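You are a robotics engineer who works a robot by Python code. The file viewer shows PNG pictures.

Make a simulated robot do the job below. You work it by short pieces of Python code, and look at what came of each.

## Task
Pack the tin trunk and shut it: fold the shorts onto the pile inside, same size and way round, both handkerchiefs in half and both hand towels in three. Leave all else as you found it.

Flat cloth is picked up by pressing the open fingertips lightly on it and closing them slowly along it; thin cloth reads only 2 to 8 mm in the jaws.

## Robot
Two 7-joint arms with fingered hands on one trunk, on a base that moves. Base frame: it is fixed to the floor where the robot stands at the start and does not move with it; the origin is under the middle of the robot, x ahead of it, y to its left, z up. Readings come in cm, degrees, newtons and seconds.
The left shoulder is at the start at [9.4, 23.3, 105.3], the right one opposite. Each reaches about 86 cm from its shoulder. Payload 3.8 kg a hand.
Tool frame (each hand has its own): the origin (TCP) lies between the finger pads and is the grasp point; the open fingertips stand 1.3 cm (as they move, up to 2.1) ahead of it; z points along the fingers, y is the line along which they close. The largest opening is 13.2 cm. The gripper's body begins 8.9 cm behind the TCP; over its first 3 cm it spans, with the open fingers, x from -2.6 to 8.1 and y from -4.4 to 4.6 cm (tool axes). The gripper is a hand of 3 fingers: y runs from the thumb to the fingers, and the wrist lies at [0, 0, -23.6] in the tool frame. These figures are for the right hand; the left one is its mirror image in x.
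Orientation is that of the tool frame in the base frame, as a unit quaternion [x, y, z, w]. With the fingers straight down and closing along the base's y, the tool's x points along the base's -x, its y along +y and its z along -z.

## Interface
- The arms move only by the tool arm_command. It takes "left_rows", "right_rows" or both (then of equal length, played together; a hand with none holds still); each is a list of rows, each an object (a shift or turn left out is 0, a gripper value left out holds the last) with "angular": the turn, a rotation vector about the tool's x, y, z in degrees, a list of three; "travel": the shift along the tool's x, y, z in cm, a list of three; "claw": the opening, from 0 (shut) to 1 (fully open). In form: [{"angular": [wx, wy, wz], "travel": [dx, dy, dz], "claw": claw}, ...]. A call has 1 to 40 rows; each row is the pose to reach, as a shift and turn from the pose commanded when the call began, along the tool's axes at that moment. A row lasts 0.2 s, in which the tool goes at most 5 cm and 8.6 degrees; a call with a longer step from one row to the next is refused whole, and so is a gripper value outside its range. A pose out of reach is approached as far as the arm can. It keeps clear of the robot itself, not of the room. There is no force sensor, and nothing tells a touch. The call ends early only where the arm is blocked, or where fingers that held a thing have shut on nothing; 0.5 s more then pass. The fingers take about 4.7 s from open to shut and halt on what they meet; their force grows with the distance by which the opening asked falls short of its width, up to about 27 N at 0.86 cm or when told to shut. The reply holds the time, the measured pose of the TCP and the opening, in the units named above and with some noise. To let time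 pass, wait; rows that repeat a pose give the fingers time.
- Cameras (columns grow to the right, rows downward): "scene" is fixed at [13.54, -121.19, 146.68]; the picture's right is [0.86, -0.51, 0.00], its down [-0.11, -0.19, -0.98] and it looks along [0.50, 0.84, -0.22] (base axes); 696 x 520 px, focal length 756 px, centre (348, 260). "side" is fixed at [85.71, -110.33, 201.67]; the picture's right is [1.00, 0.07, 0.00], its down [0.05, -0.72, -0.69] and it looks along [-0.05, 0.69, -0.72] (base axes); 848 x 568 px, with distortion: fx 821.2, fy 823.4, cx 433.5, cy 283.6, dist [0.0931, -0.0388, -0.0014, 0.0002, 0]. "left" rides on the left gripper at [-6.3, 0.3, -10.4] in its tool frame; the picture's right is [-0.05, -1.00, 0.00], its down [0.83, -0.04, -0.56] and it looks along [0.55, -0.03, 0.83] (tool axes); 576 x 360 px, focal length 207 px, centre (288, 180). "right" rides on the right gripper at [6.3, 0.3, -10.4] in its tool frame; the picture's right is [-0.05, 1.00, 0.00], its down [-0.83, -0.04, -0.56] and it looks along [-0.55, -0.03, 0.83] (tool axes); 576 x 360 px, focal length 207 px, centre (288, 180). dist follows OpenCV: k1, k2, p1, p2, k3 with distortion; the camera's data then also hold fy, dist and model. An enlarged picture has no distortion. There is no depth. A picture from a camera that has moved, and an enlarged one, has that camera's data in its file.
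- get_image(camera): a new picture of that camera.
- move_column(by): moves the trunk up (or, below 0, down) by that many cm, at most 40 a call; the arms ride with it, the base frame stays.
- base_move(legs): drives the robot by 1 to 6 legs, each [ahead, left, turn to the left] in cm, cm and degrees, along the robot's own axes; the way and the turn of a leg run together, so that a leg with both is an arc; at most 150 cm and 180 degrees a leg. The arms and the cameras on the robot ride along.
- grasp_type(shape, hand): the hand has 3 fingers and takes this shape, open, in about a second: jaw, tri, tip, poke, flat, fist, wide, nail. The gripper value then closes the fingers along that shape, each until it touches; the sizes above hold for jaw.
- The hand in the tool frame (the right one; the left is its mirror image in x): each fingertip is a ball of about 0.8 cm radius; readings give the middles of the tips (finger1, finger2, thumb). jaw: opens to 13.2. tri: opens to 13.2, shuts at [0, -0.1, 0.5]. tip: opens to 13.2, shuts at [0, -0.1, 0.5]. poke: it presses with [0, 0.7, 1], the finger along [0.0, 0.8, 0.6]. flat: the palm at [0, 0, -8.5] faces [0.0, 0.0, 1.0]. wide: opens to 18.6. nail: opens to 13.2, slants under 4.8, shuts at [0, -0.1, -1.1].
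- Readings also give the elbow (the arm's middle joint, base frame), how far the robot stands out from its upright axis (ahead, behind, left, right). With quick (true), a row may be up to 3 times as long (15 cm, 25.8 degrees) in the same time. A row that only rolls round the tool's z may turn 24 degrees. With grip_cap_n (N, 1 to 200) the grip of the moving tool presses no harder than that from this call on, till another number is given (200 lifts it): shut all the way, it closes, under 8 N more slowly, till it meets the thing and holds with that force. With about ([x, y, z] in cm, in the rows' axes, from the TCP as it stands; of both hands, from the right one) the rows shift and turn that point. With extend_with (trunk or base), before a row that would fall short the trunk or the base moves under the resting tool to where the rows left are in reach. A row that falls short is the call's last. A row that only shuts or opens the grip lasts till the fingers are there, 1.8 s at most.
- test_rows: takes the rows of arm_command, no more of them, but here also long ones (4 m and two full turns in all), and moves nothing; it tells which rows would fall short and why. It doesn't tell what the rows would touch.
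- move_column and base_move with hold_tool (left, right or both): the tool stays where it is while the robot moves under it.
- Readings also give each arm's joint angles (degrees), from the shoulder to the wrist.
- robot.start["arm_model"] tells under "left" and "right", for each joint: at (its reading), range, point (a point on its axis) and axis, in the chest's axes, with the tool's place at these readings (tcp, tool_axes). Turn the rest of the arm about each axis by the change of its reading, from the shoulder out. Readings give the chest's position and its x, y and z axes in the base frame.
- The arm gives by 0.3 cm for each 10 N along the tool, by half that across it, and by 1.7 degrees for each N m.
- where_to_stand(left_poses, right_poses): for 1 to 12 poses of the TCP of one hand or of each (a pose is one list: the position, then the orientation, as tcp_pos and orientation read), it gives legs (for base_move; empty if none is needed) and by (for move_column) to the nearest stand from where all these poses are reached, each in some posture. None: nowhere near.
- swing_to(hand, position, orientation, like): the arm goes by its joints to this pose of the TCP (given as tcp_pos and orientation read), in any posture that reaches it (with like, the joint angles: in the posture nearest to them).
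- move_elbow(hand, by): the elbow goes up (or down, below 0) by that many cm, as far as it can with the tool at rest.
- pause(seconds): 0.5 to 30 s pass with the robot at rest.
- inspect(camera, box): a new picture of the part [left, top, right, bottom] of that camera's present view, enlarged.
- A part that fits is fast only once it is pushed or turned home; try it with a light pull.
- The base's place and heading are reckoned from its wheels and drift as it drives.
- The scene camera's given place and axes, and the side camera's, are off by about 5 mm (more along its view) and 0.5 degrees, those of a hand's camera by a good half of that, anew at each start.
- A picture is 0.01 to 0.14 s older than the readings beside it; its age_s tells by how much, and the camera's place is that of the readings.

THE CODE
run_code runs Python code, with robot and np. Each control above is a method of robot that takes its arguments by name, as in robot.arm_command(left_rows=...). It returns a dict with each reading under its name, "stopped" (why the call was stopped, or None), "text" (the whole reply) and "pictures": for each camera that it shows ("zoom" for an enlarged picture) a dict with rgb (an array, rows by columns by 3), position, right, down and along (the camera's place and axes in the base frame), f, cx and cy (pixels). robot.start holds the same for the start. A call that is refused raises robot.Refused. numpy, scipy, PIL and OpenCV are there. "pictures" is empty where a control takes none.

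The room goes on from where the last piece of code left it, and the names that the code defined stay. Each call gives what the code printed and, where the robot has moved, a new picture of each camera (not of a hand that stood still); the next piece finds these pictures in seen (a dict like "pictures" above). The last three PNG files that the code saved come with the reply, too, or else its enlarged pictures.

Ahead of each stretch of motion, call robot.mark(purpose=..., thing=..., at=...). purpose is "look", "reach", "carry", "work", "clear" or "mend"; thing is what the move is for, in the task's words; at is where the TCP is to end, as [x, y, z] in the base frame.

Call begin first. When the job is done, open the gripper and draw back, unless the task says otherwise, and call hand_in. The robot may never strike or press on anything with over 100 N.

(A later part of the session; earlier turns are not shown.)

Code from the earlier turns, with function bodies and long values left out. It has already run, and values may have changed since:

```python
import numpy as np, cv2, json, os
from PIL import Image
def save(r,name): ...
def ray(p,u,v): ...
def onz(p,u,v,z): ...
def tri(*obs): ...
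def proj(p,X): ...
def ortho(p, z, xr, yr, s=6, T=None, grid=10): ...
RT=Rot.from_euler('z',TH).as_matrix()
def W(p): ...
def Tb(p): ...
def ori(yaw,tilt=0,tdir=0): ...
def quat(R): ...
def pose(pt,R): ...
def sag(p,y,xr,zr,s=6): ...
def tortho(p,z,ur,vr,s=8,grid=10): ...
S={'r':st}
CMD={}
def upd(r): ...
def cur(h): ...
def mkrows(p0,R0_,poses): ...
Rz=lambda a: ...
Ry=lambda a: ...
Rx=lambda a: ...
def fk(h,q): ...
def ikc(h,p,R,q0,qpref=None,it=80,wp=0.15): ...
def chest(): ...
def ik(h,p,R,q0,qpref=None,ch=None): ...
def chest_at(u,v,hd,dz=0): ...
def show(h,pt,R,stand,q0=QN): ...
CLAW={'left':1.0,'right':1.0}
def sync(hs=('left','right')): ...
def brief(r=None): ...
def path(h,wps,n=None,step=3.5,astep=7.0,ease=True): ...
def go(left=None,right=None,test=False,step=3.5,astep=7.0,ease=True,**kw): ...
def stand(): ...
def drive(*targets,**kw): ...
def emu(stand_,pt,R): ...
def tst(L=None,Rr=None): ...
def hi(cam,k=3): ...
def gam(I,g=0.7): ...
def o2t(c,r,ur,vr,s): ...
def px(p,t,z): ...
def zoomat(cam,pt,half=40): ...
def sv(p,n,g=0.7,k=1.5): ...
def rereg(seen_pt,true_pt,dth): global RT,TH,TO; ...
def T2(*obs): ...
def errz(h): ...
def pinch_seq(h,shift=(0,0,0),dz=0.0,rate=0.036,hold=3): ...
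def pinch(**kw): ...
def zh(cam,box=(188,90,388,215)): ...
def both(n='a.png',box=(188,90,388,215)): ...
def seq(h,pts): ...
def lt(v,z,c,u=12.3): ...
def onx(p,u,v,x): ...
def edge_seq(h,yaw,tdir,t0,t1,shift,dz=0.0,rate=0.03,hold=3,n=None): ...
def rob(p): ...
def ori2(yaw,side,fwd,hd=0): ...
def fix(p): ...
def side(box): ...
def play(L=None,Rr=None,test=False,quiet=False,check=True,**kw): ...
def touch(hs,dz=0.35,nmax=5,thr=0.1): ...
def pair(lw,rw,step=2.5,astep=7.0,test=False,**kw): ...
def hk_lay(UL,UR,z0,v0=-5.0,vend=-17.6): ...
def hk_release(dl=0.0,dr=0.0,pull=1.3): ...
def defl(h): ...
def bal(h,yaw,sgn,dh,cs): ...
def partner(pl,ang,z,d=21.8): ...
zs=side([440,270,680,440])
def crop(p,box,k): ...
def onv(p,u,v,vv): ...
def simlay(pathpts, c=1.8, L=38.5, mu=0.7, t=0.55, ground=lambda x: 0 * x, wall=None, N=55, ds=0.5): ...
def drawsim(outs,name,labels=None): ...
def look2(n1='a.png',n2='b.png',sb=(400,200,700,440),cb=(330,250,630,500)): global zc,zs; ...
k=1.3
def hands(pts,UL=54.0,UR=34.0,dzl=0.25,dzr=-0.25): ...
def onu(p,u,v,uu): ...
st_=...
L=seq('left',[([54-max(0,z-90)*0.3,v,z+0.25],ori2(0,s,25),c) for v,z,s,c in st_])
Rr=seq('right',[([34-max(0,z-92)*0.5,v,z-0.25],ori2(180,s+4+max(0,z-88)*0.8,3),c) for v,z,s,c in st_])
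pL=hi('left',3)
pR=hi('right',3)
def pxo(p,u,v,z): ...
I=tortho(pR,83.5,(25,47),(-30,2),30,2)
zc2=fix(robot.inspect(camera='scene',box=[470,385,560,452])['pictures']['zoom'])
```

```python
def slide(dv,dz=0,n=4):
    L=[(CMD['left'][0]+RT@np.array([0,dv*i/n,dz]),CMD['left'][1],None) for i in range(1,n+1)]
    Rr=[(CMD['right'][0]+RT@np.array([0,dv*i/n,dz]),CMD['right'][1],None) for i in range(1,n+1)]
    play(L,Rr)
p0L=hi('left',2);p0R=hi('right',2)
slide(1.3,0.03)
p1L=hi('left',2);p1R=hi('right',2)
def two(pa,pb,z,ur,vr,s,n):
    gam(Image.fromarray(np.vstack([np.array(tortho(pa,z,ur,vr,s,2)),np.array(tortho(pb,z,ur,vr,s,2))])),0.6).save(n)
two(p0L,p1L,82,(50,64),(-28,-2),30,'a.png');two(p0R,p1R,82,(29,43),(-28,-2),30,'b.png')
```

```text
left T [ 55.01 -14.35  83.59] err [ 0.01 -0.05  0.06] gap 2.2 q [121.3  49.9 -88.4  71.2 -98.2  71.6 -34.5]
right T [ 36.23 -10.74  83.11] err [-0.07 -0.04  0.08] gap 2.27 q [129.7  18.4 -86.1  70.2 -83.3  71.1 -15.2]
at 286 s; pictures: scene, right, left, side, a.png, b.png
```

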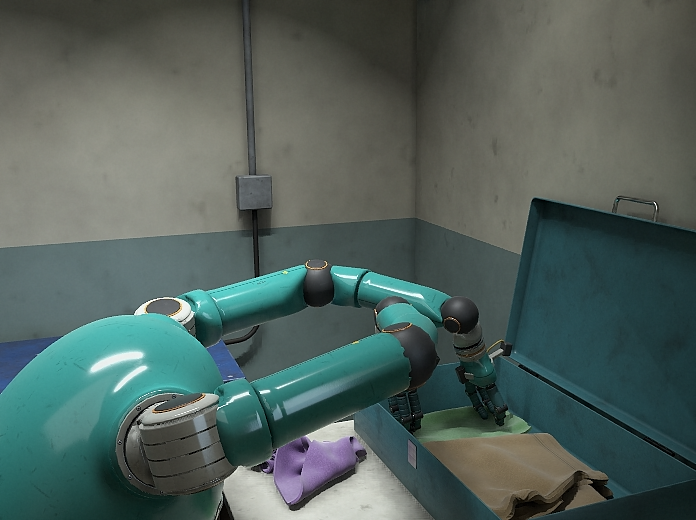

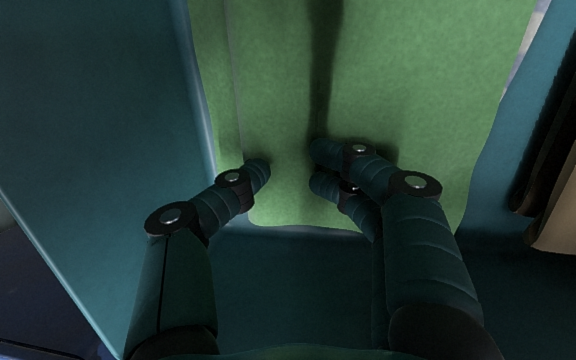

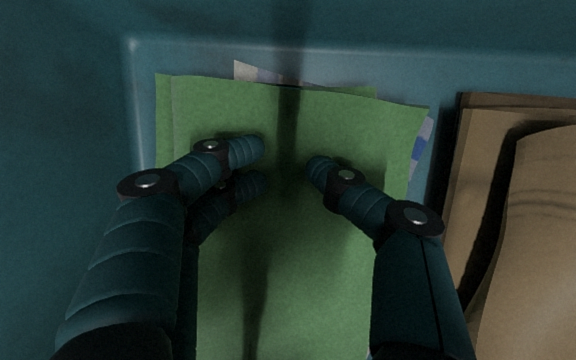

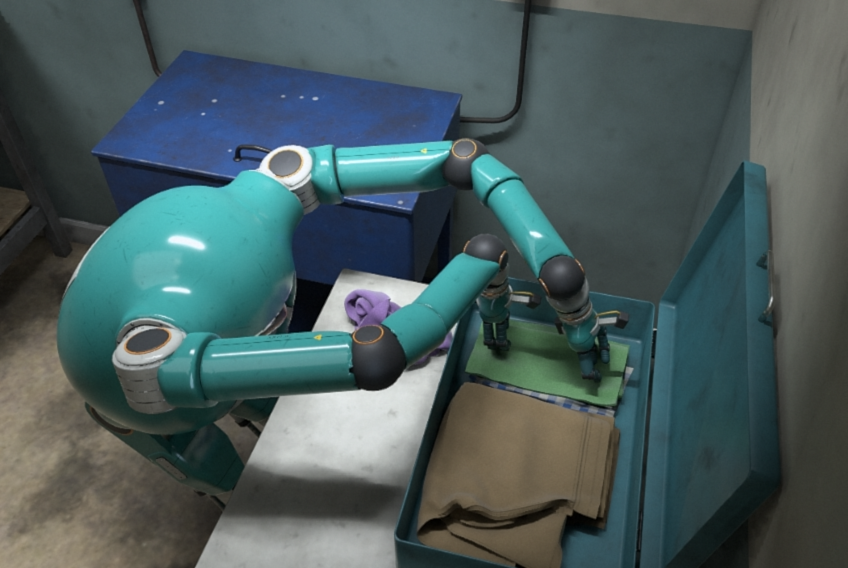

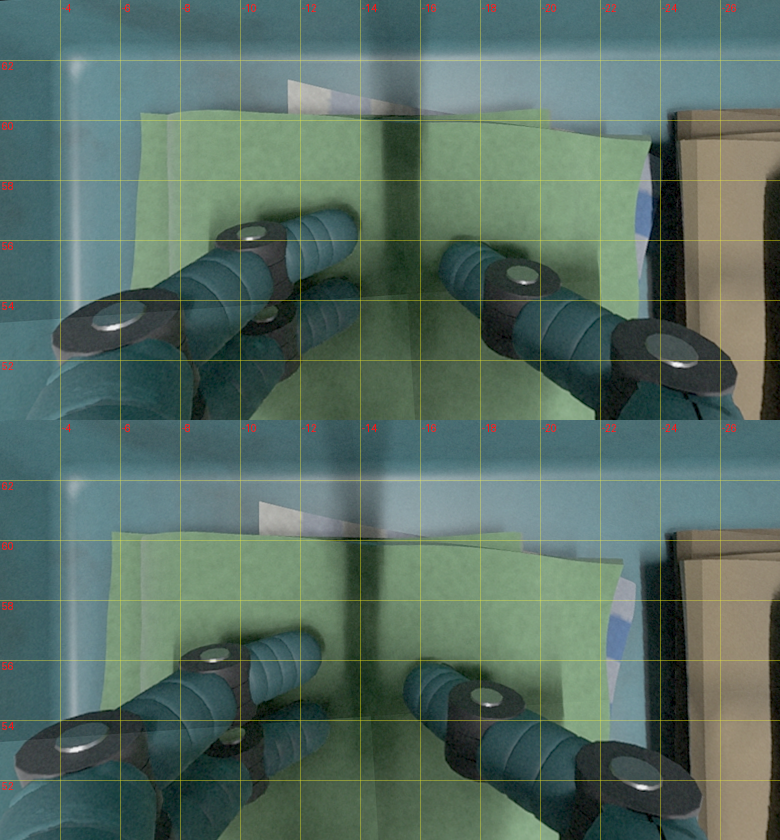

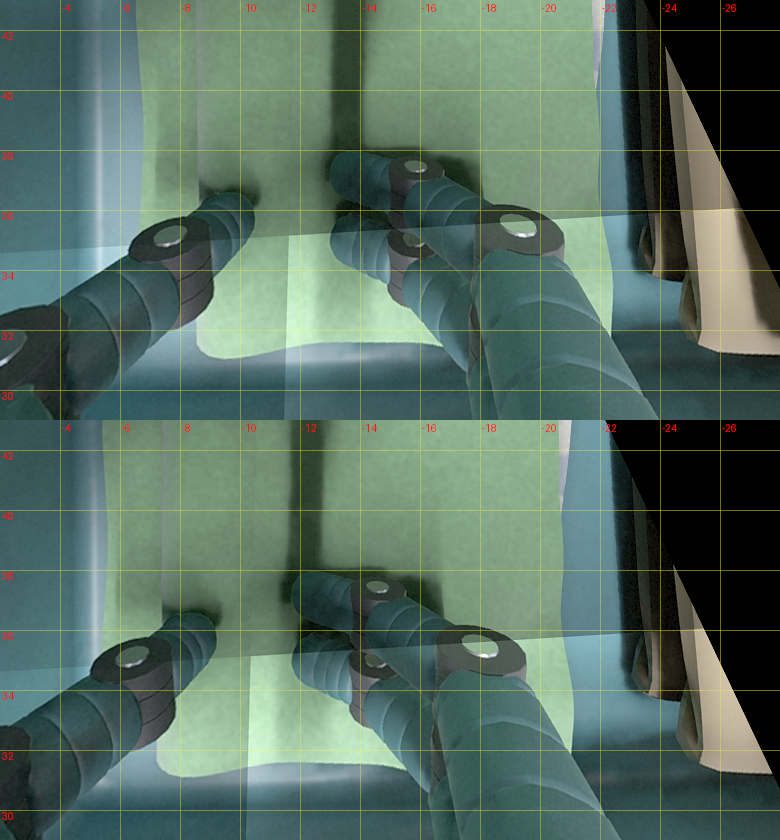

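```python
zs=side((450,330,650,440));sv(zs,'a.png',0.65,1.6)
pL=hi('left',3);sv(pL,'b.png',0.55,0.8)
pR=hi('right',3);sv(pR,'c.png',0.55,0.8)
print(zs['rgb'].shape)
```

```text
(572, 848, 3)
at 286 s; pictures: a.png, b.png, c.png
```

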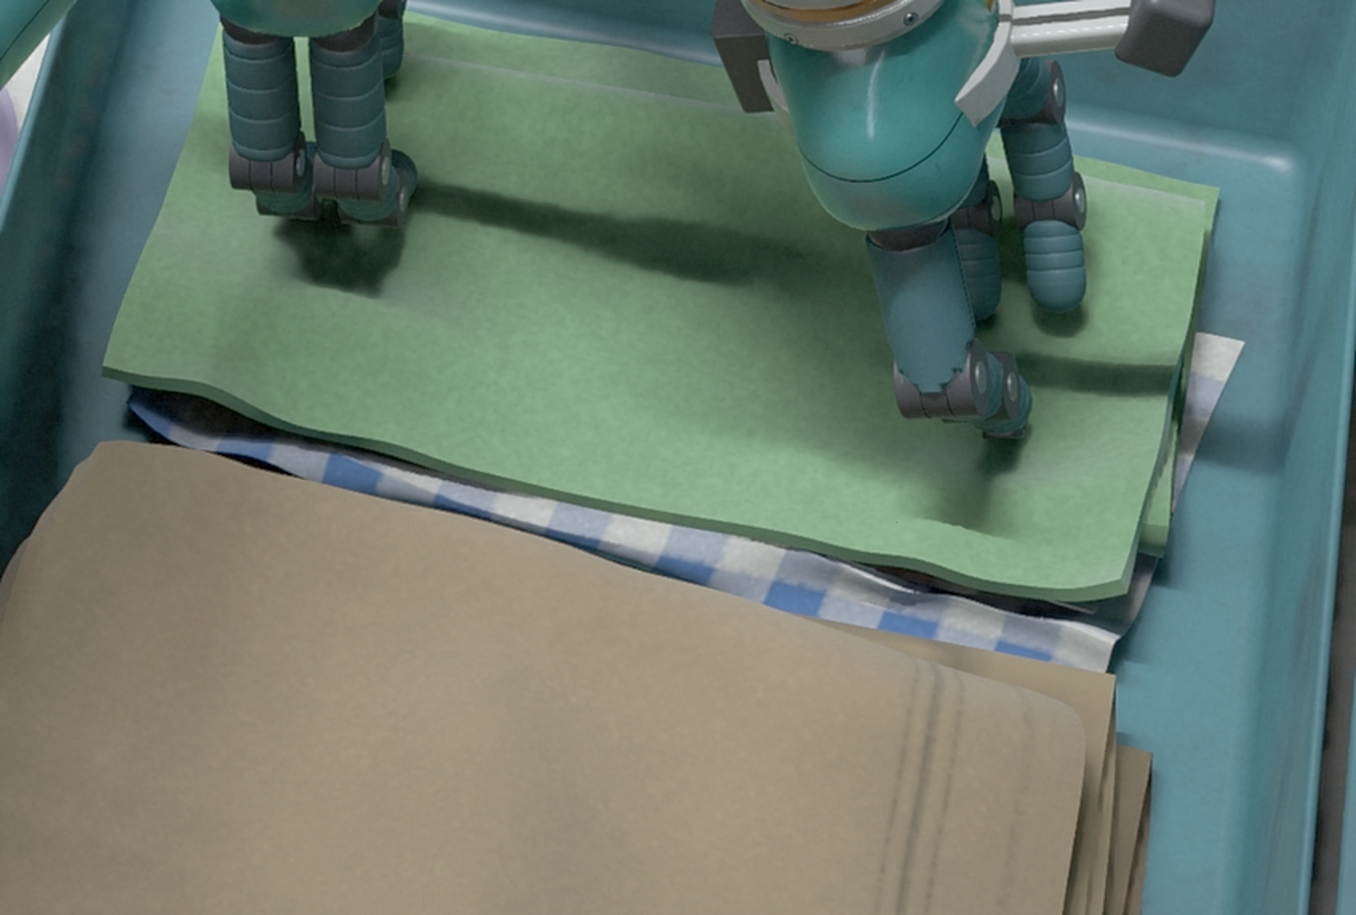

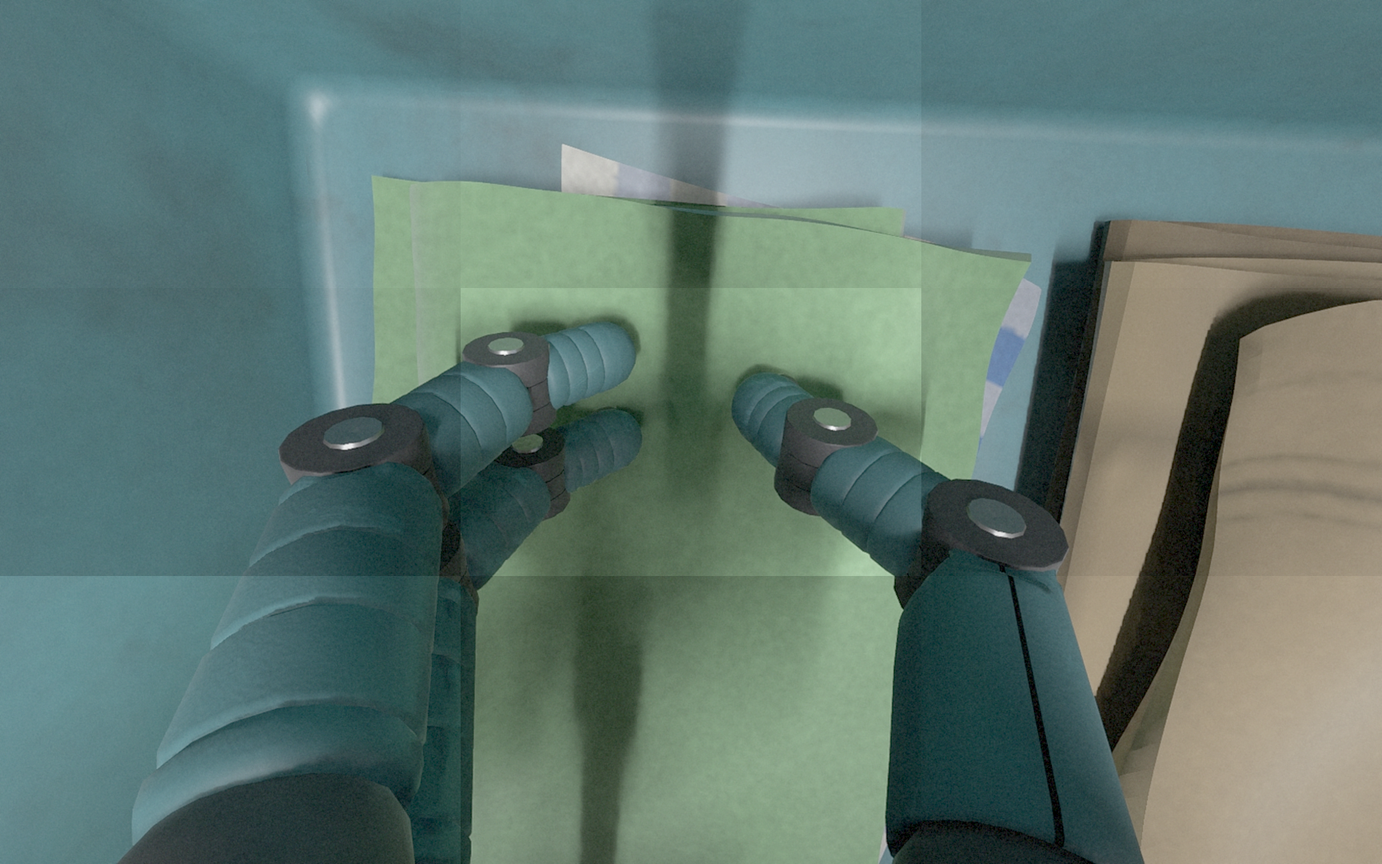

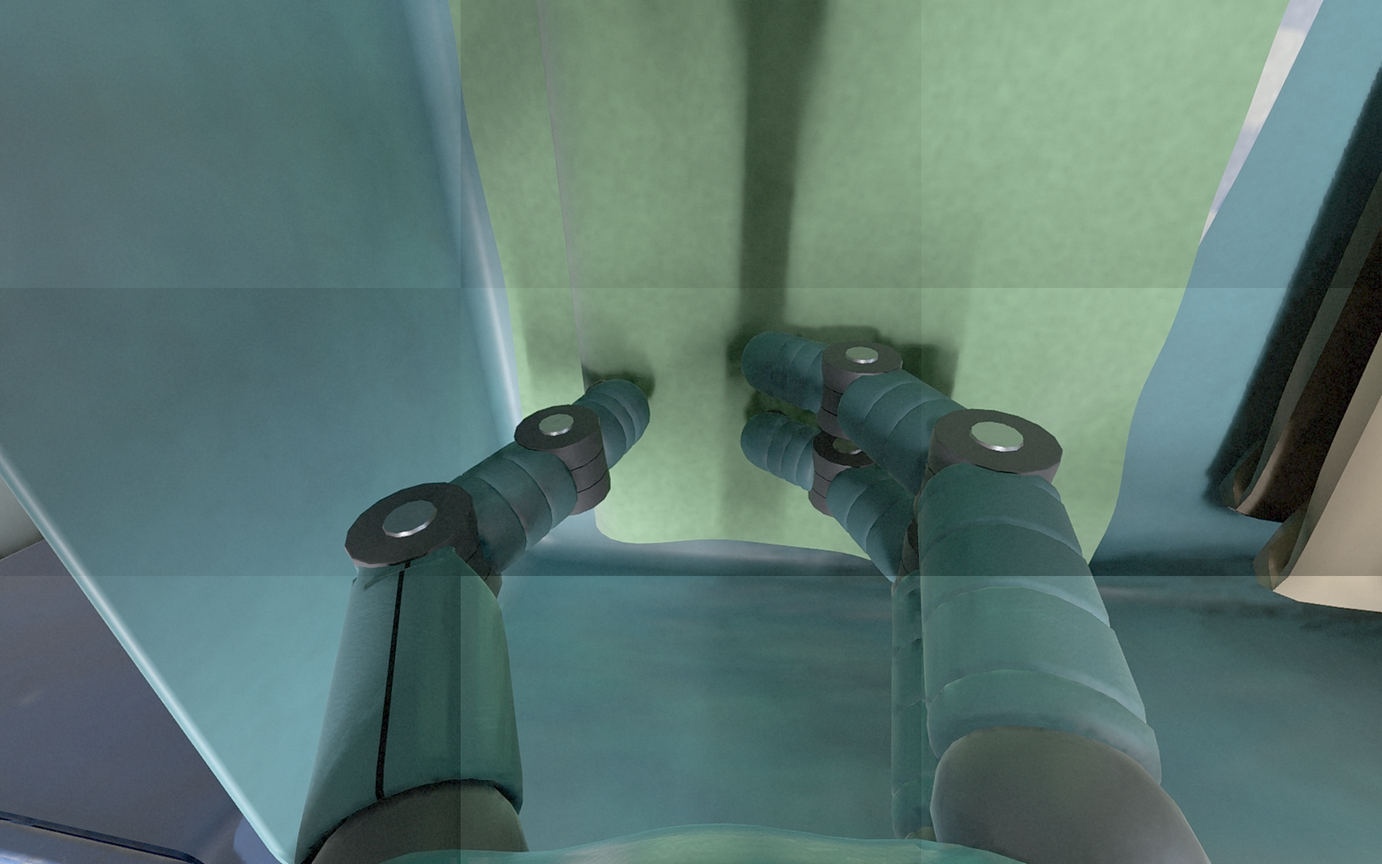

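```python
a=1.6;b=0.8
T2((zs,1128/a,583/a),(pL,1030/b,257/b));T2((zs,1166/a,535/a),(pL,905/b,212/b));T2((zs,1118/a,636/a),(pL,1041/b,289/b));T2((zs,1114/a,676/a),(pL,1106/b,262/b));T2((zs,1082/a,716/a),(pL,1240/b,338/b))
T2((zs,1243/a,344/a),(pL,563/b,146/b));T2((zs,1218/a,190/a),(pL,373/b,177/b))
def curve(pa,A,pb,B):
    # points of curve A (in pa) matched to the polyline B (in pb)
    B=np.array(B,float);t=np.linspace(0,len(B)-1,200);B=np.stack([np.interp(t,np.arange(len(B)),B[:,i]) for i in(0,1)],1)
    for q in A:
        best=min((tri((pa,*q),(pb,*x)) for x in B),key=lambda r:r[1][0]);print(Tb(best[0]).round(1),best[1][0])
hem=np.array([(103,368),(200,384),(300,424),(400,444),(500,474),(700,515),(900,556),(1000,580),(1060,589),(1128,583)])/a
print('hem from left');curve(pL,np.array([(1000,330),(982,420),(975,470),(888,820)])/b,zs,hem)
print('hem from right');curve(pR,np.array([(1285,10),(1235,145),(1197,255),(1145,385),(1128,450),(1115,520),(1095,565)])/b,zs,hem)
```

```text
[ 58.64 -21.9   83.41] [0.4, 0.4]
[ 59.59 -19.3   82.43] [0.48, 0.48]
[ 58.36 -22.92  82.41] [0.11, 0.11]
[ 58.72 -24.24  82.56] [0.45, 0.45]
[ 57.53 -26.67  83.82] [0.0, 0.0]
[ 61.18 -10.47  80.37] [0.56, 0.56]
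[59.87 -5.85 81.37] [0.6, 0.6]
hem from left
[ 57.4 -21.9  82.8] 0.01
[ 55.1 -22.   82.5] 0.02
[ 53.7 -22.   82.6] 0.01
[ 41.6 -21.6  82.1] 0.0
hem from right
[ 43.7 -21.1  81.3] 0.03
[ 41.6 -21.1  81.4] 0.01
[ 39.6 -21.   81.6] 0.0
[ 36.8 -21.   81.6] 0.0
[ 35.2 -21.   81.9] 0.02
[ 33.5 -21.   82.4] 0.0
[ 32.1 -21.   82.3] 0.01
at 286 s; pictures: none, as the robot has not moved
```

```python
print(S['r']['left_fingertips'],S['r']['right_fingertips'])
robot.mark(purpose='mend',thing='green hand towel',at=list(map(float,W([55,-14.3,83.5]))))
L=seq('left',[([55,-14.3,84.3],ori2(0,3,22),0.17),([55,-14.3,84.7],ori2(0,4.5,22),0.24),([55,-14.3,84.6],ori2(0,6,22),0.30),([55,-14.3,84.1],ori2(0,6,22),0.30),([55,-14.3,83.7],ori2(0,6,22),0.30)])
Rr=seq('right',[([36.3,-10.7,83.9],ori2(180,9,8),0.17),([36.3,-12.3,84.4],ori2(180,3,8),0.24),([36.3,-14,84.2],ori2(180,-2,8),0.30),([36.3,-14.3,83.5],ori2(180,-2,8),0.30),([36.3,-14.3,83.0],ori2(180,-2,8),0.30)])
play(L,Rr);touch(['left','right'],dz=0.2,nmax=3,thr=0.1)
print(defl('left'),defl('right'),S['r']['left_fingertips'],S['r']['right_fingertips'])
both('a.png',(150,60,430,235))
```

```text
[[-1.19, 2.04, 0.47], [1.16, 1.86, 0.54], [0.04, -1.98, 0.42]] [[1.22, 1.96, 0.48], [-1.23, 1.84, 0.52], [0.0, -2.06, 0.47]]
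left T [ 55.05 -14.3   83.7 ] err [ 0.05 -0.    0.  ] gap 3.88 q [122.2  48.1 -89.5  69.9 -99.5  73.8 -33.4]
right T [ 36.3  -14.35  83.04] err [-0.   -0.05  0.04] gap 3.88 q [132.5  15.9 -89.6  66.8 -82.4  80.6 -15.4]
left T [ 55.01 -14.33  83.39] err [ 0.01 -0.03  0.09] gap 3.88 q [122.   48.  -89.6  70.  -99.7  73.6 -33.2]
right T [ 36.28 -14.33  82.53] err [-0.02 -0.03  0.13] gap 3.92 q [132.1  15.8 -89.8  66.9 -82.7  80.1 -15.2]
[-0.1 -0.1  0.2] [-0.1  0.  -0.1] [[-1.2, 2.89, 0.48], [1.23, 2.74, 0.6], [-0.05, -2.95, 0.42]] [[1.2, 2.79, 0.45], [-1.19, 2.78, 0.49], [-0.02, -3.0, 0.4]]
at 289 s; pictures: scene, right, left, side, a.png
```

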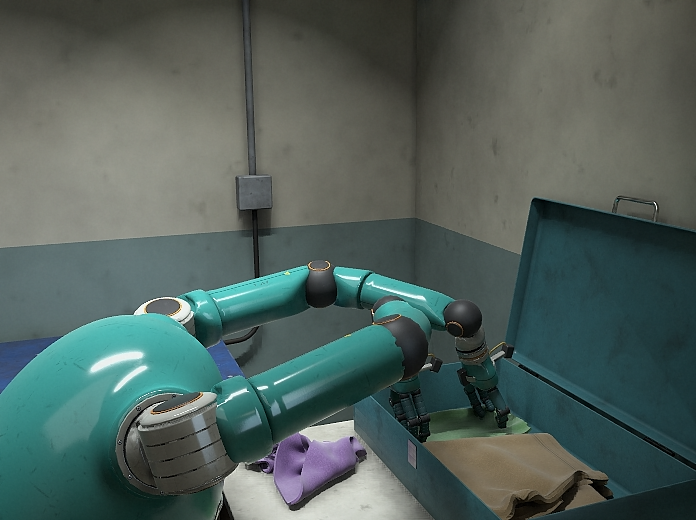

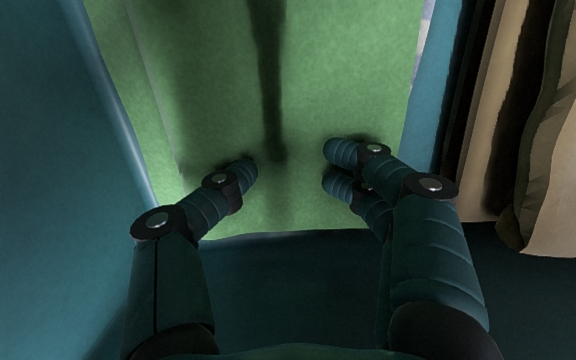

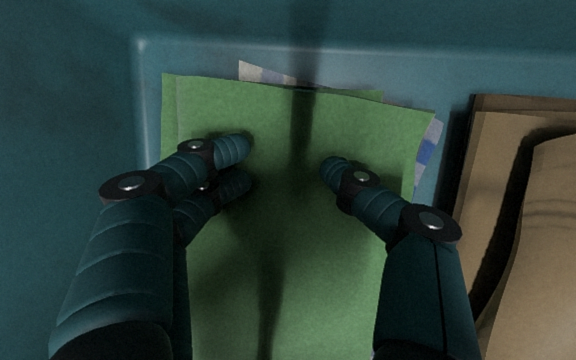

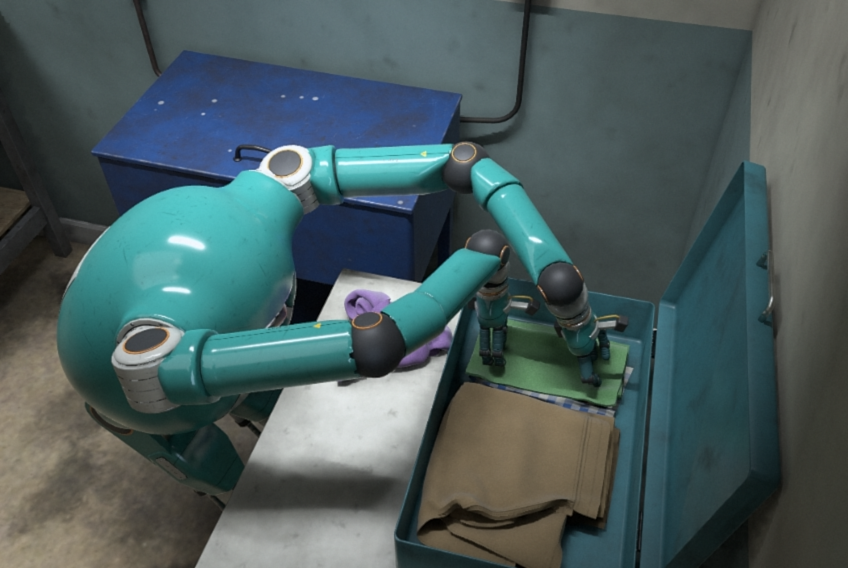

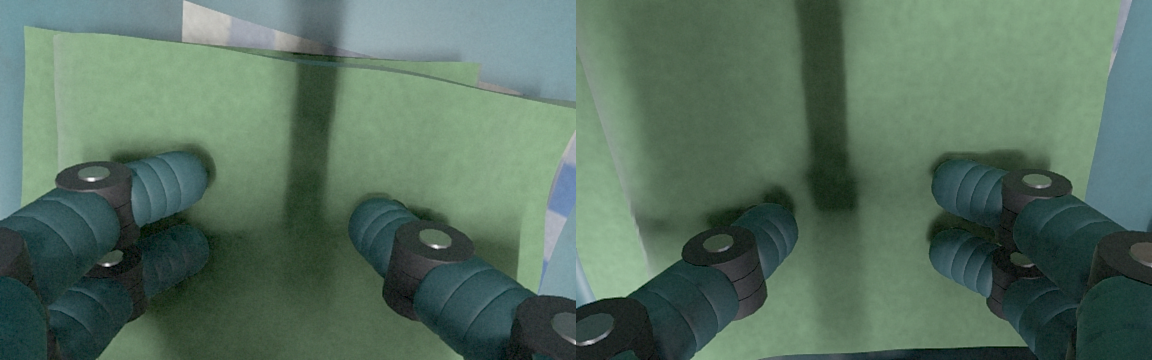

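```python
p0L=hi('left',2);p0R=hi('right',2)
zl=Tb(CMD['left'][0])[2]-0.05;zr=Tb(CMD['right'][0])[2]-0.05
cs=np.linspace(0.30,0.115,7);fs=np.linspace(0,1,7)
L=seq('left',[([55,-14.3+1.22*f,zl],ori2(0,7.3+3*f,22),c) for f,c in zip(fs,cs)]);Rr=seq('right',[([36.3,-14.3+1.22*f,zr],ori2(180,-3.5-2*f,8),c) for f,c in zip(fs,cs)])
play(L+L[-1:],Rr+Rr[-1:]);print(defl('left'),defl('right'))
p1L=hi('left',2);p1R=hi('right',2)
two(p0L,p1L,82,(50,64),(-28,-2),30,'a.png');two(p0R,p1R,82,(29,43),(-28,-2),30,'b.png')
zs=side((450,330,650,440));sv(zs,'c.png',0.65,1.6)
```

```text
time_s: 290.1
left_tcp_pos: [106.37, -7.25, 83.36]
left_orientation: [0.031, 0.98, 0.044, 0.193]
left_finger_gap: 2.1
left_shape: jaw
left_fingertips: [[-1.19, 0.8, 0.0], [1.12, 0.93, -0.02], [0.02, -0.68, -0.36]]
left_joint angles: [122.0, 47.8, -89.6, 69.8, -99.7, 73.8, -32.9]
left_elbow: [78.51, 13.9, 108.8]
right_tcp_pos: [87.65, -5.58, 82.51]
right_orientation: [0.996, -0.045, 0.068, 0.032]
right_finger_gap: 2.48
right_shape: jaw
right_fingertips: [[1.27, 1.26, 0.2], [-1.16, 1.52, 0.18], [-0.02, -1.04, -0.11]]
right_joint angles: [132.4, 14.7, -90.2, 65.7, -82.6, 81.2, -15.3]
right_elbow: [70.9, -30.3, 110.11]
left joints allow a turn about the tool's z of: [100.0, -200.0]
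right joints allow a turn about the tool's z of: [190.0, -150.0]
trunk travel left (down, up): [-34.0, 14.1]
robot x, y, heading: [33.66, -11.83, -8.8]
stands out: [75.0, 28.0, 40.0, 31.0]
chest position: [38.38, -12.32, 103.96]
chest axes: [[0.8572, -0.133, -0.4976], [0.1533, 0.9882, -0.0001], [0.4917, -0.0762, 0.8674]]
stopped in row 3 (left hand): the arm was blocked (arm near the other arm); the commanded pose is now the measured one
Traceback (most recent call last):
  File "code113", line 5, in <module>
    play(L+L[-1:],Rr+Rr[-1:]);print(defl('left'),defl('right'))
    ~~~~^^^^^^^^^^^^^^^^^^^^^
  File "code49", line 17, in play
    print(r['text']);sync(sq.keys());raise RuntimeError('call ended early')
                                     ^^^^^^^^^^^^^^^^^^^^^^^^^^^^^^^^^^^^^^
RuntimeError: call ended early
at 290 s; pictures: scene, right, left, side, 735_zoom.png, 736_zoom.png, 737_zoom.png
```

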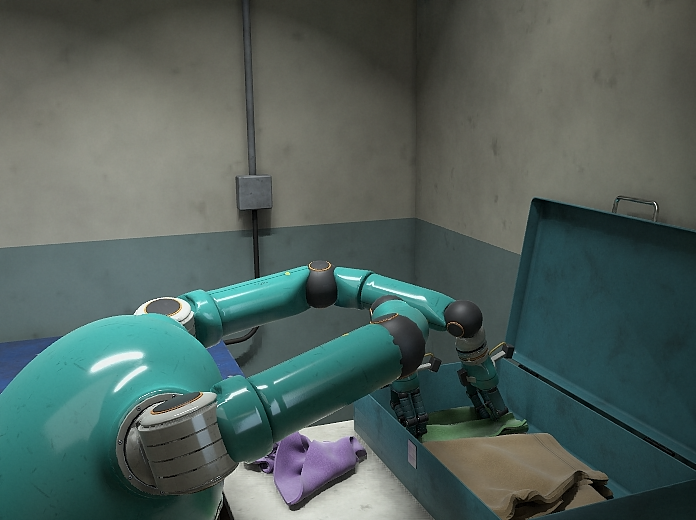

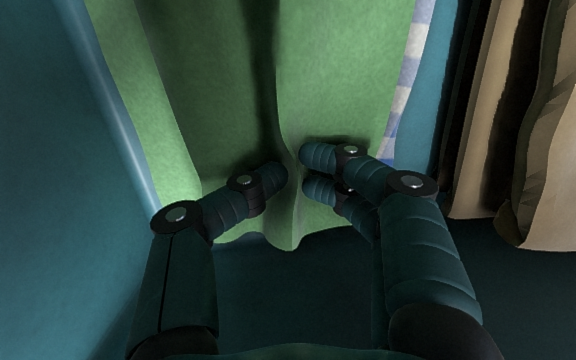

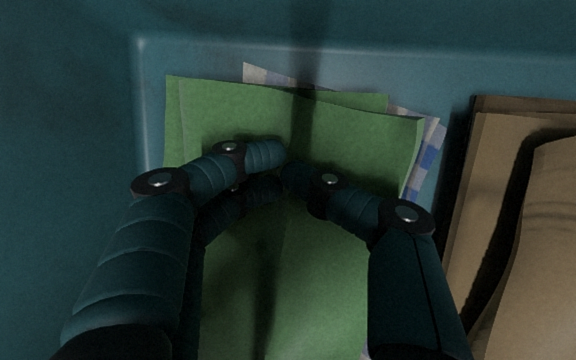

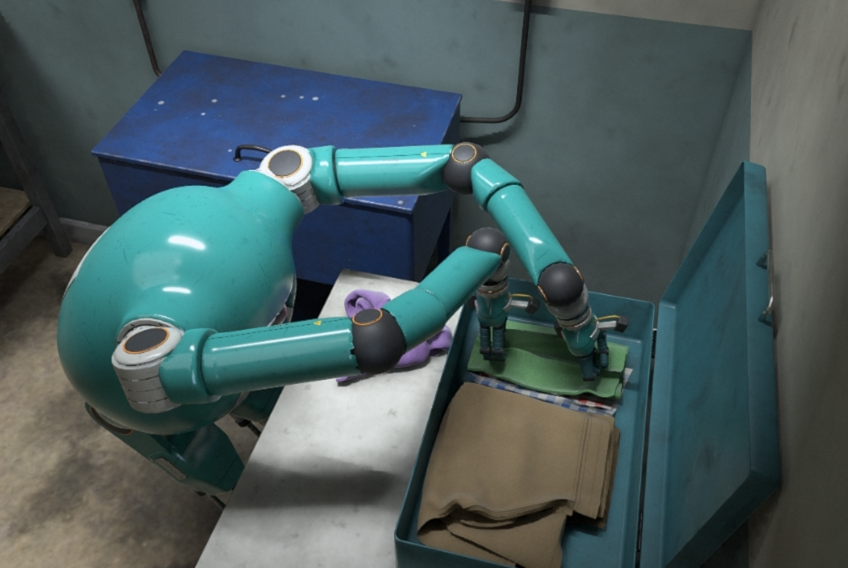

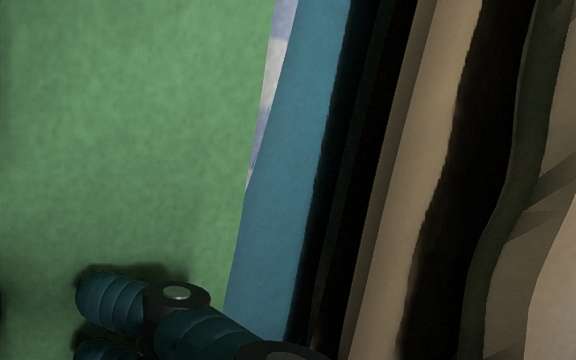

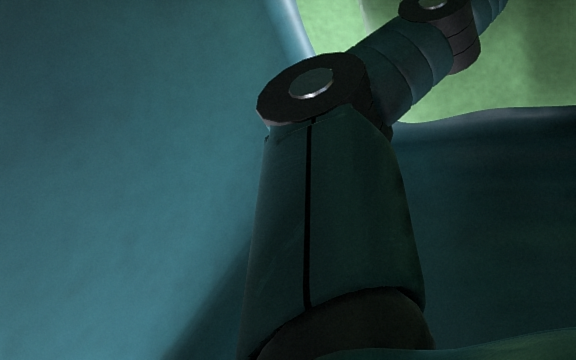

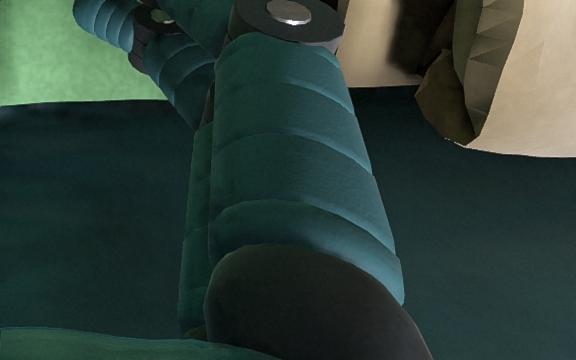

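```python
p1L=hi('left',2);p1R=hi('right',2)
two(p0L,p1L,82,(50,64),(-28,-2),30,'a.png');two(p0R,p1R,82,(29,43),(-28,-2),30,'b.png')
zs=side((450,330,650,440));sv(zs,'c.png',0.65,1.6);brief();print(CLAW)
```

```text
STOPPED stopped in row 3 (left hand): the arm was blocked (arm near the other arm); the commanded pose is now the measured one
left T [ 55.04 -14.34  83.36] err [0. 0. 0.] gap 2.1 q [122.   47.8 -89.6  69.8 -99.7  73.8 -32.9]
right T [ 36.24 -14.28  82.51] err [0. 0. 0.] gap 2.48 q [132.4  14.7 -90.2  65.7 -82.6  81.2 -15.3]
{'left': 0.3, 'right': 0.3}
at 291 s; pictures: a.png, b.png, c.png
```

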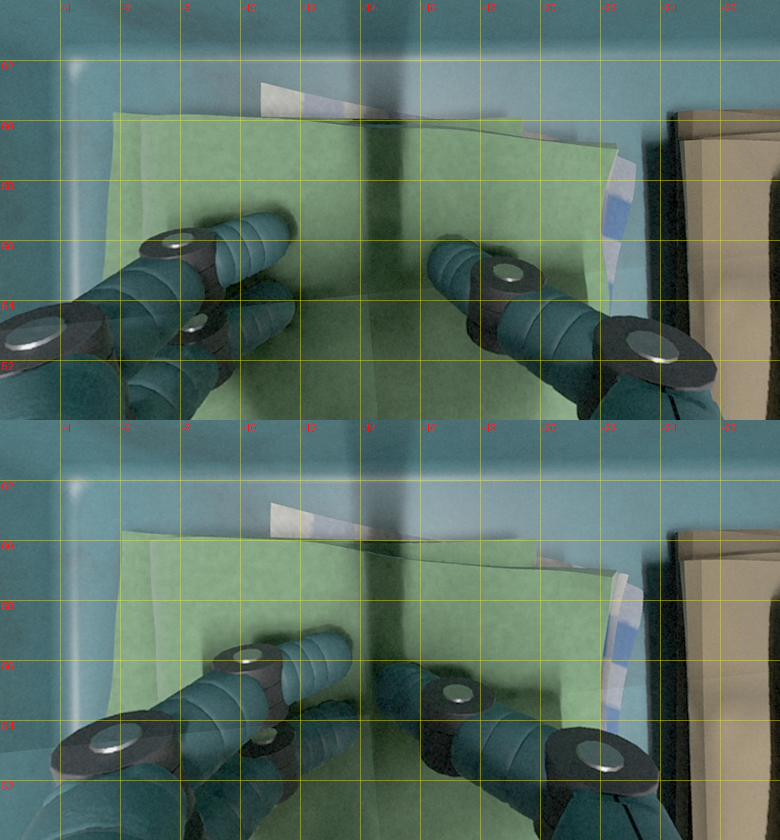

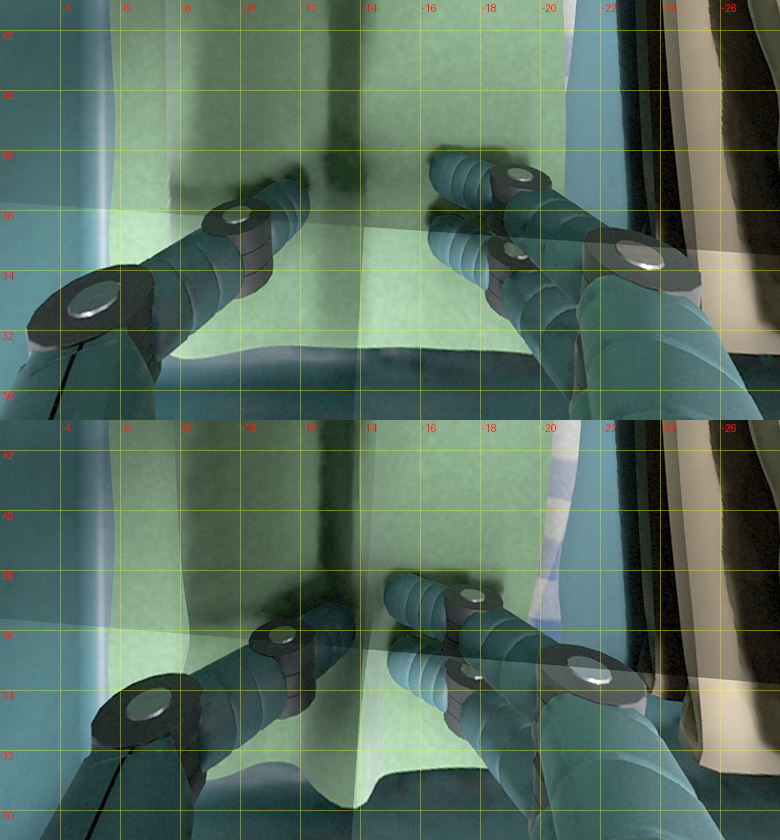

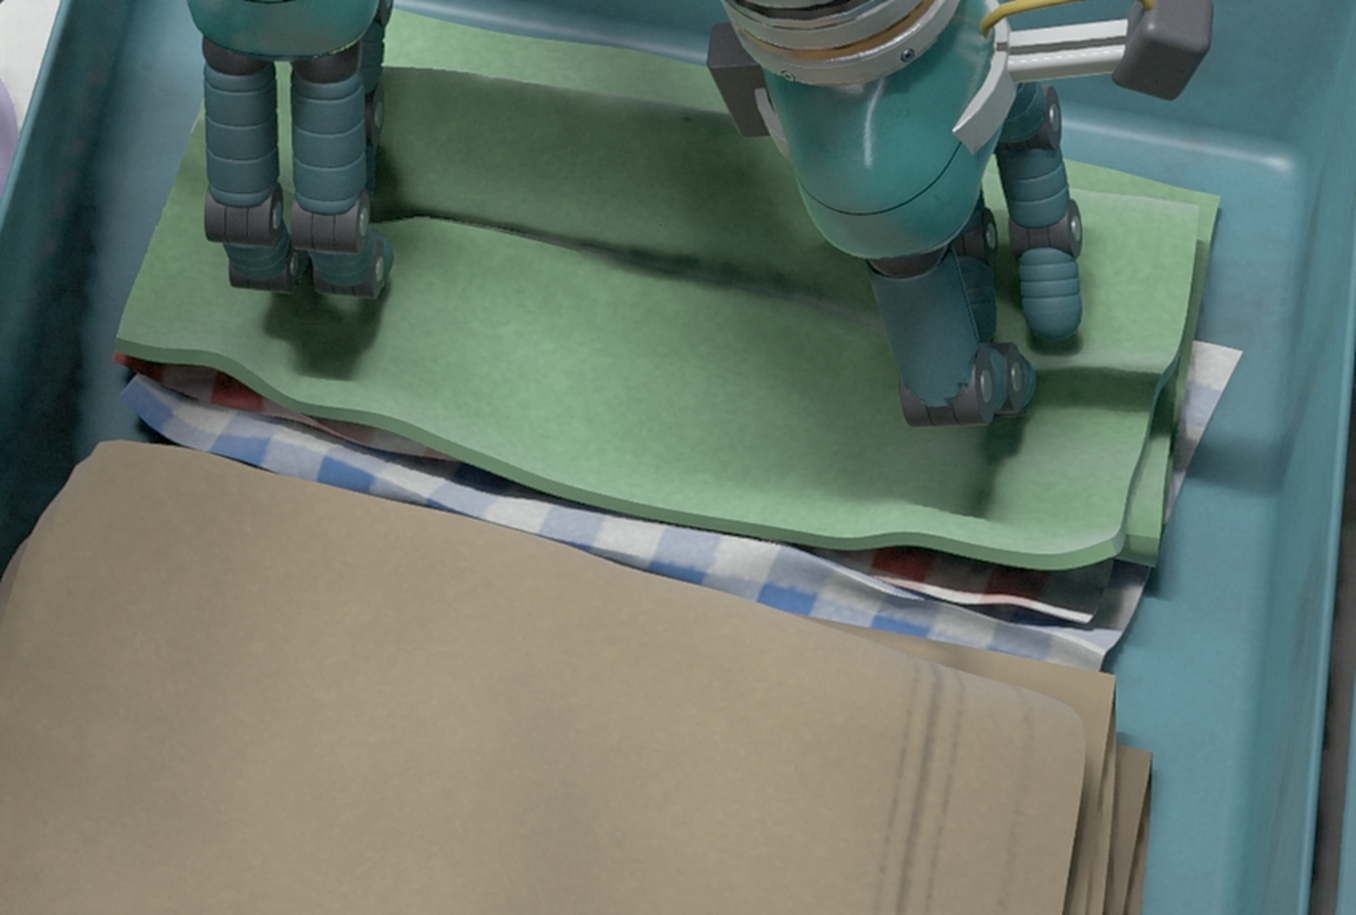

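```python
L=[(CMD['left'][0],CMD['left'][1],c) for c in (0.12,0.0,0.0)]+seq('left',[([55,-14.3,83.8],ori2(0,5,22),0),([55,-14.1,84.4],ori2(0,3,22),0),([55,-13.9,84.9],ori2(0,1,22),0)])
Rr=[(CMD['right'][0],CMD['right'][1],c) for c in (0.14,0.0,0.0)]+seq('right',[([36.25,-14.3,83.0],ori2(180,1,8),0),([36.25,-14.1,83.7],ori2(180,4,8),0),([36.25,-13.9,84.3],ori2(180,7,8),0)])
play(L,Rr);print(S['r']['left_fingertips'],S['r']['right_fingertips'])
both('a.png',(150,60,430,235));zs=side((450,330,650,440));sv(zs,'c.png',0.65,1.6)
```

```text
left T [ 55.05 -13.86  84.94] err [0.05 0.04 0.04] gap 0.0 q [121.6  51.9 -86.9  72.3 -97.3  71.5 -35.7]
right T [ 36.24 -13.9   84.29] err [-0.01  0.   -0.01] gap 0.0 q [130.8  22.4 -86.3  74.6 -83.1  74.1 -14.2]
[[-1.19, 0.17, 0.51], [1.2, 0.1, 0.44], [0.04, -0.18, 0.26]] [[1.19, 0.62, 0.52], [-1.11, 0.76, 0.61], [0.04, -0.89, 0.36]]
at 295 s; pictures: scene, right, left, side, a.png, c.png
```

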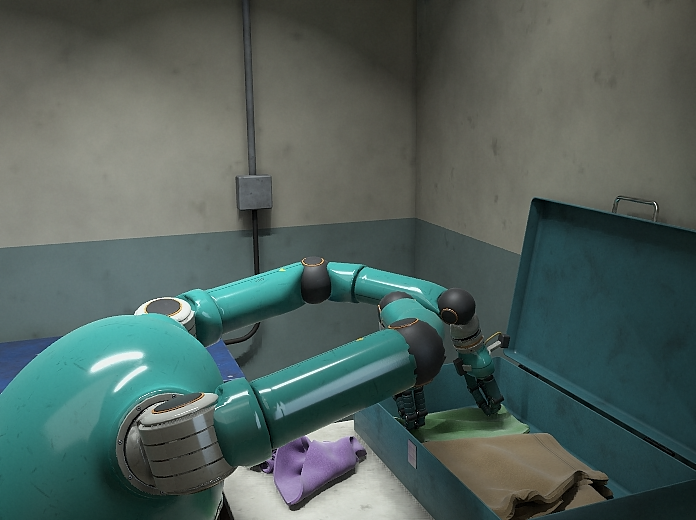

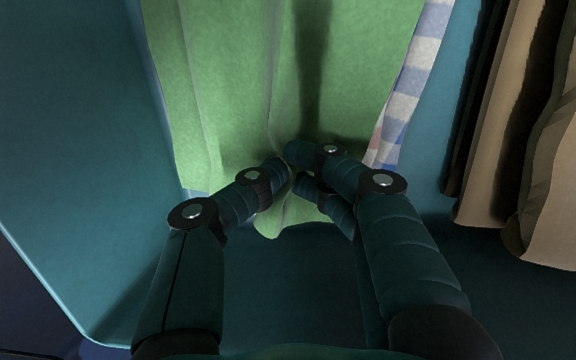

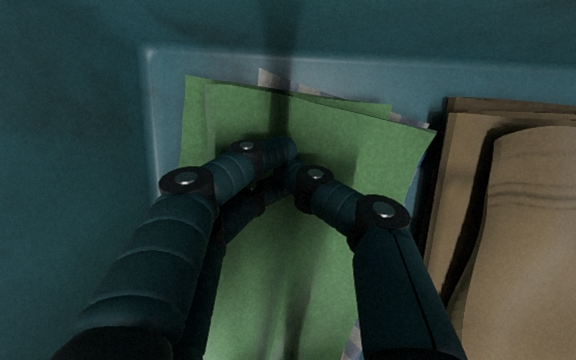

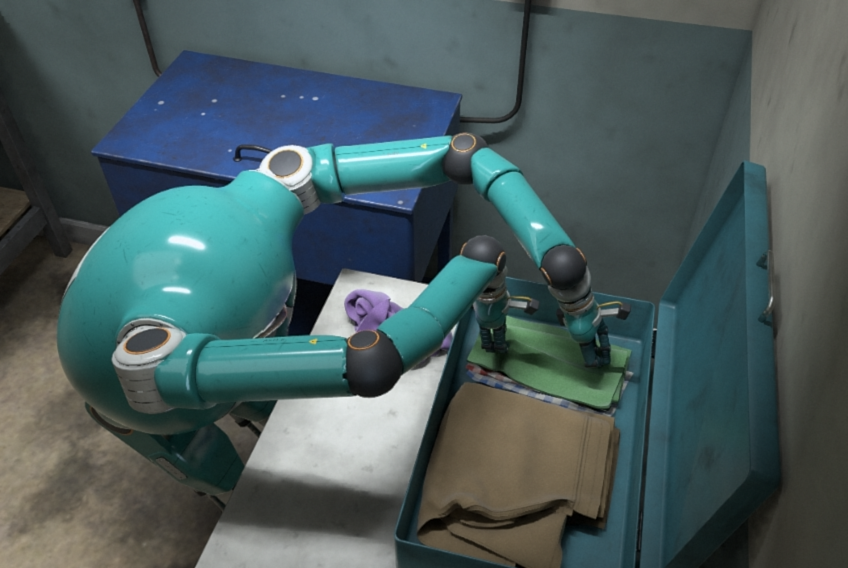

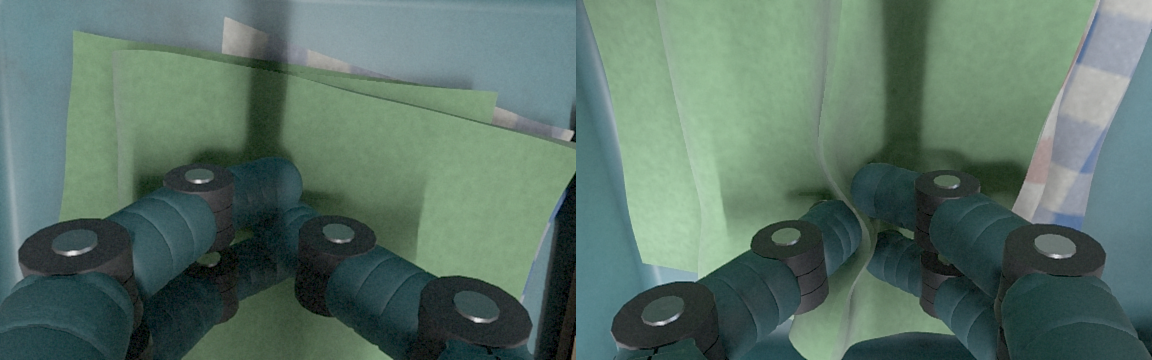

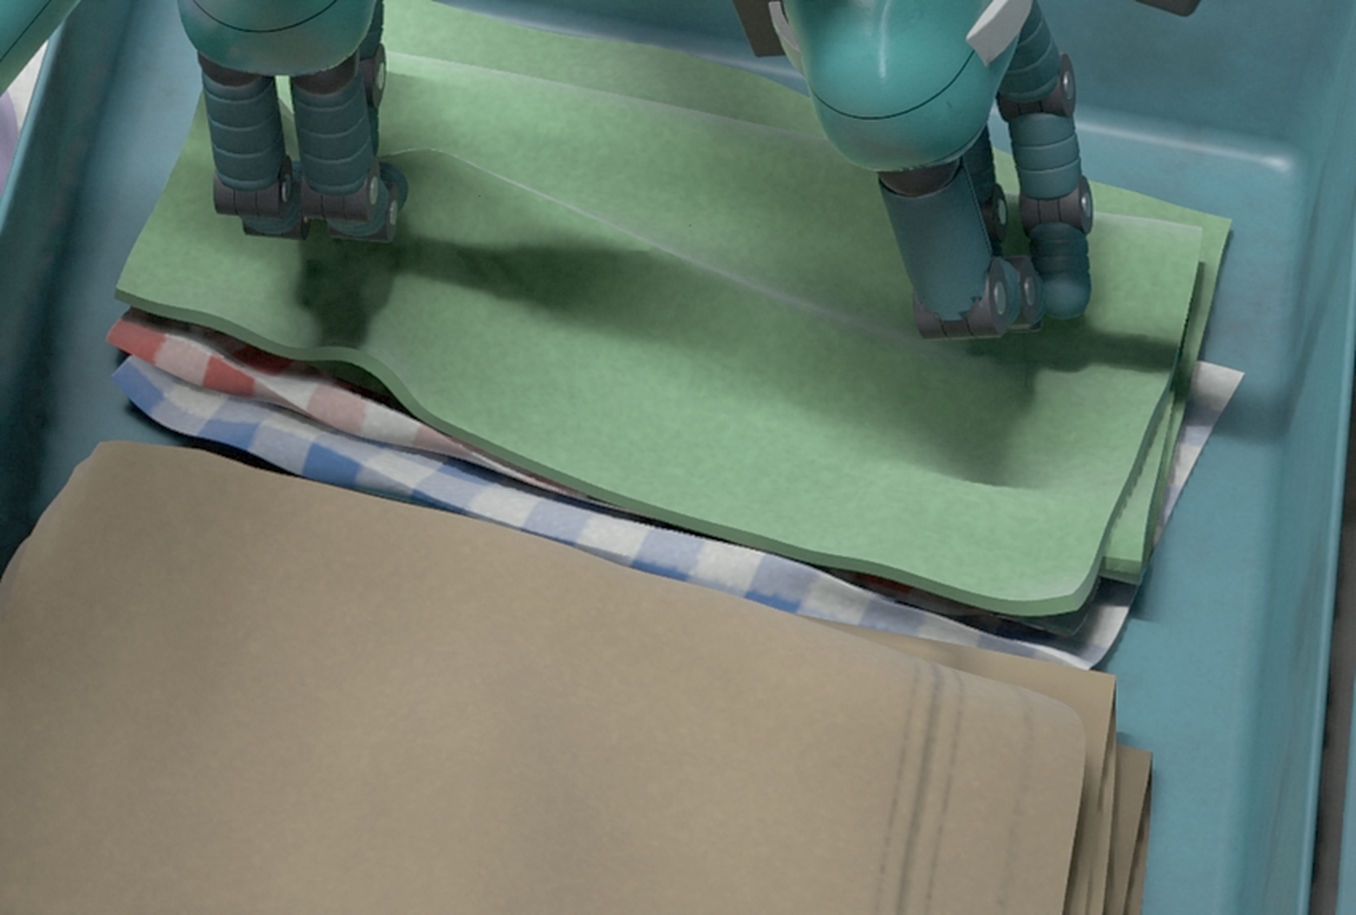

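```python
L=seq('left',[([54.9,-14,85.1],ori2(0,2,20),0.12),([54.7,-14.2,85.1],ori2(0,3,18),0.22),([54.6,-14.4,85],ori2(0,4,16),0.31),([54.5,-14.5,84.7],ori2(0,5,14),0.38),([54.5,-14.5,84.0],ori2(0,5,13),0.38),([54.5,-14.5,83.4],ori2(0,5,13),0.38),([54.5,-14.5,83.1],ori2(0,5,13),0.38)])
play(L);touch(['left'],dz=0.2,nmax=3,thr=0.2)
print(defl('left'),S['r']['left_fingertips'])
p0L=hi('left',2);gam(tortho(p0L,82,(44,64),(-28,-2),30,2),0.6).save('a.png')
```

```text
left T [ 54.54 -14.5   83.18] err [0.04 0.   0.08] gap 4.58 q [121.5  43.6 -87.2  58.3 -91.5  79.4 -43.4]
right T [ 36.23 -13.91  84.3 ] err [-0.02 -0.01  0.  ] gap 0.0 q [130.8  22.4 -86.4  74.6 -83.   74.1 -14.2]
left T [ 54.5  -14.53  83.1 ] err [-0.   -0.03  0.2 ] gap 4.2 q [121.4  43.6 -87.1  58.4 -91.5  79.3 -43.3]
right T [ 36.22 -13.91  84.31] err [-0.03 -0.01  0.01] gap 0.0 q [130.8  22.4 -86.4  74.6 -83.   74.1 -14.2]
[ 0.1 -0.1  0.1] [[-1.17, 2.87, 0.46], [1.18, 2.94, 0.49], [0.0, -2.84, 0.41]]
at 298 s; pictures: scene, left, side, a.png
```

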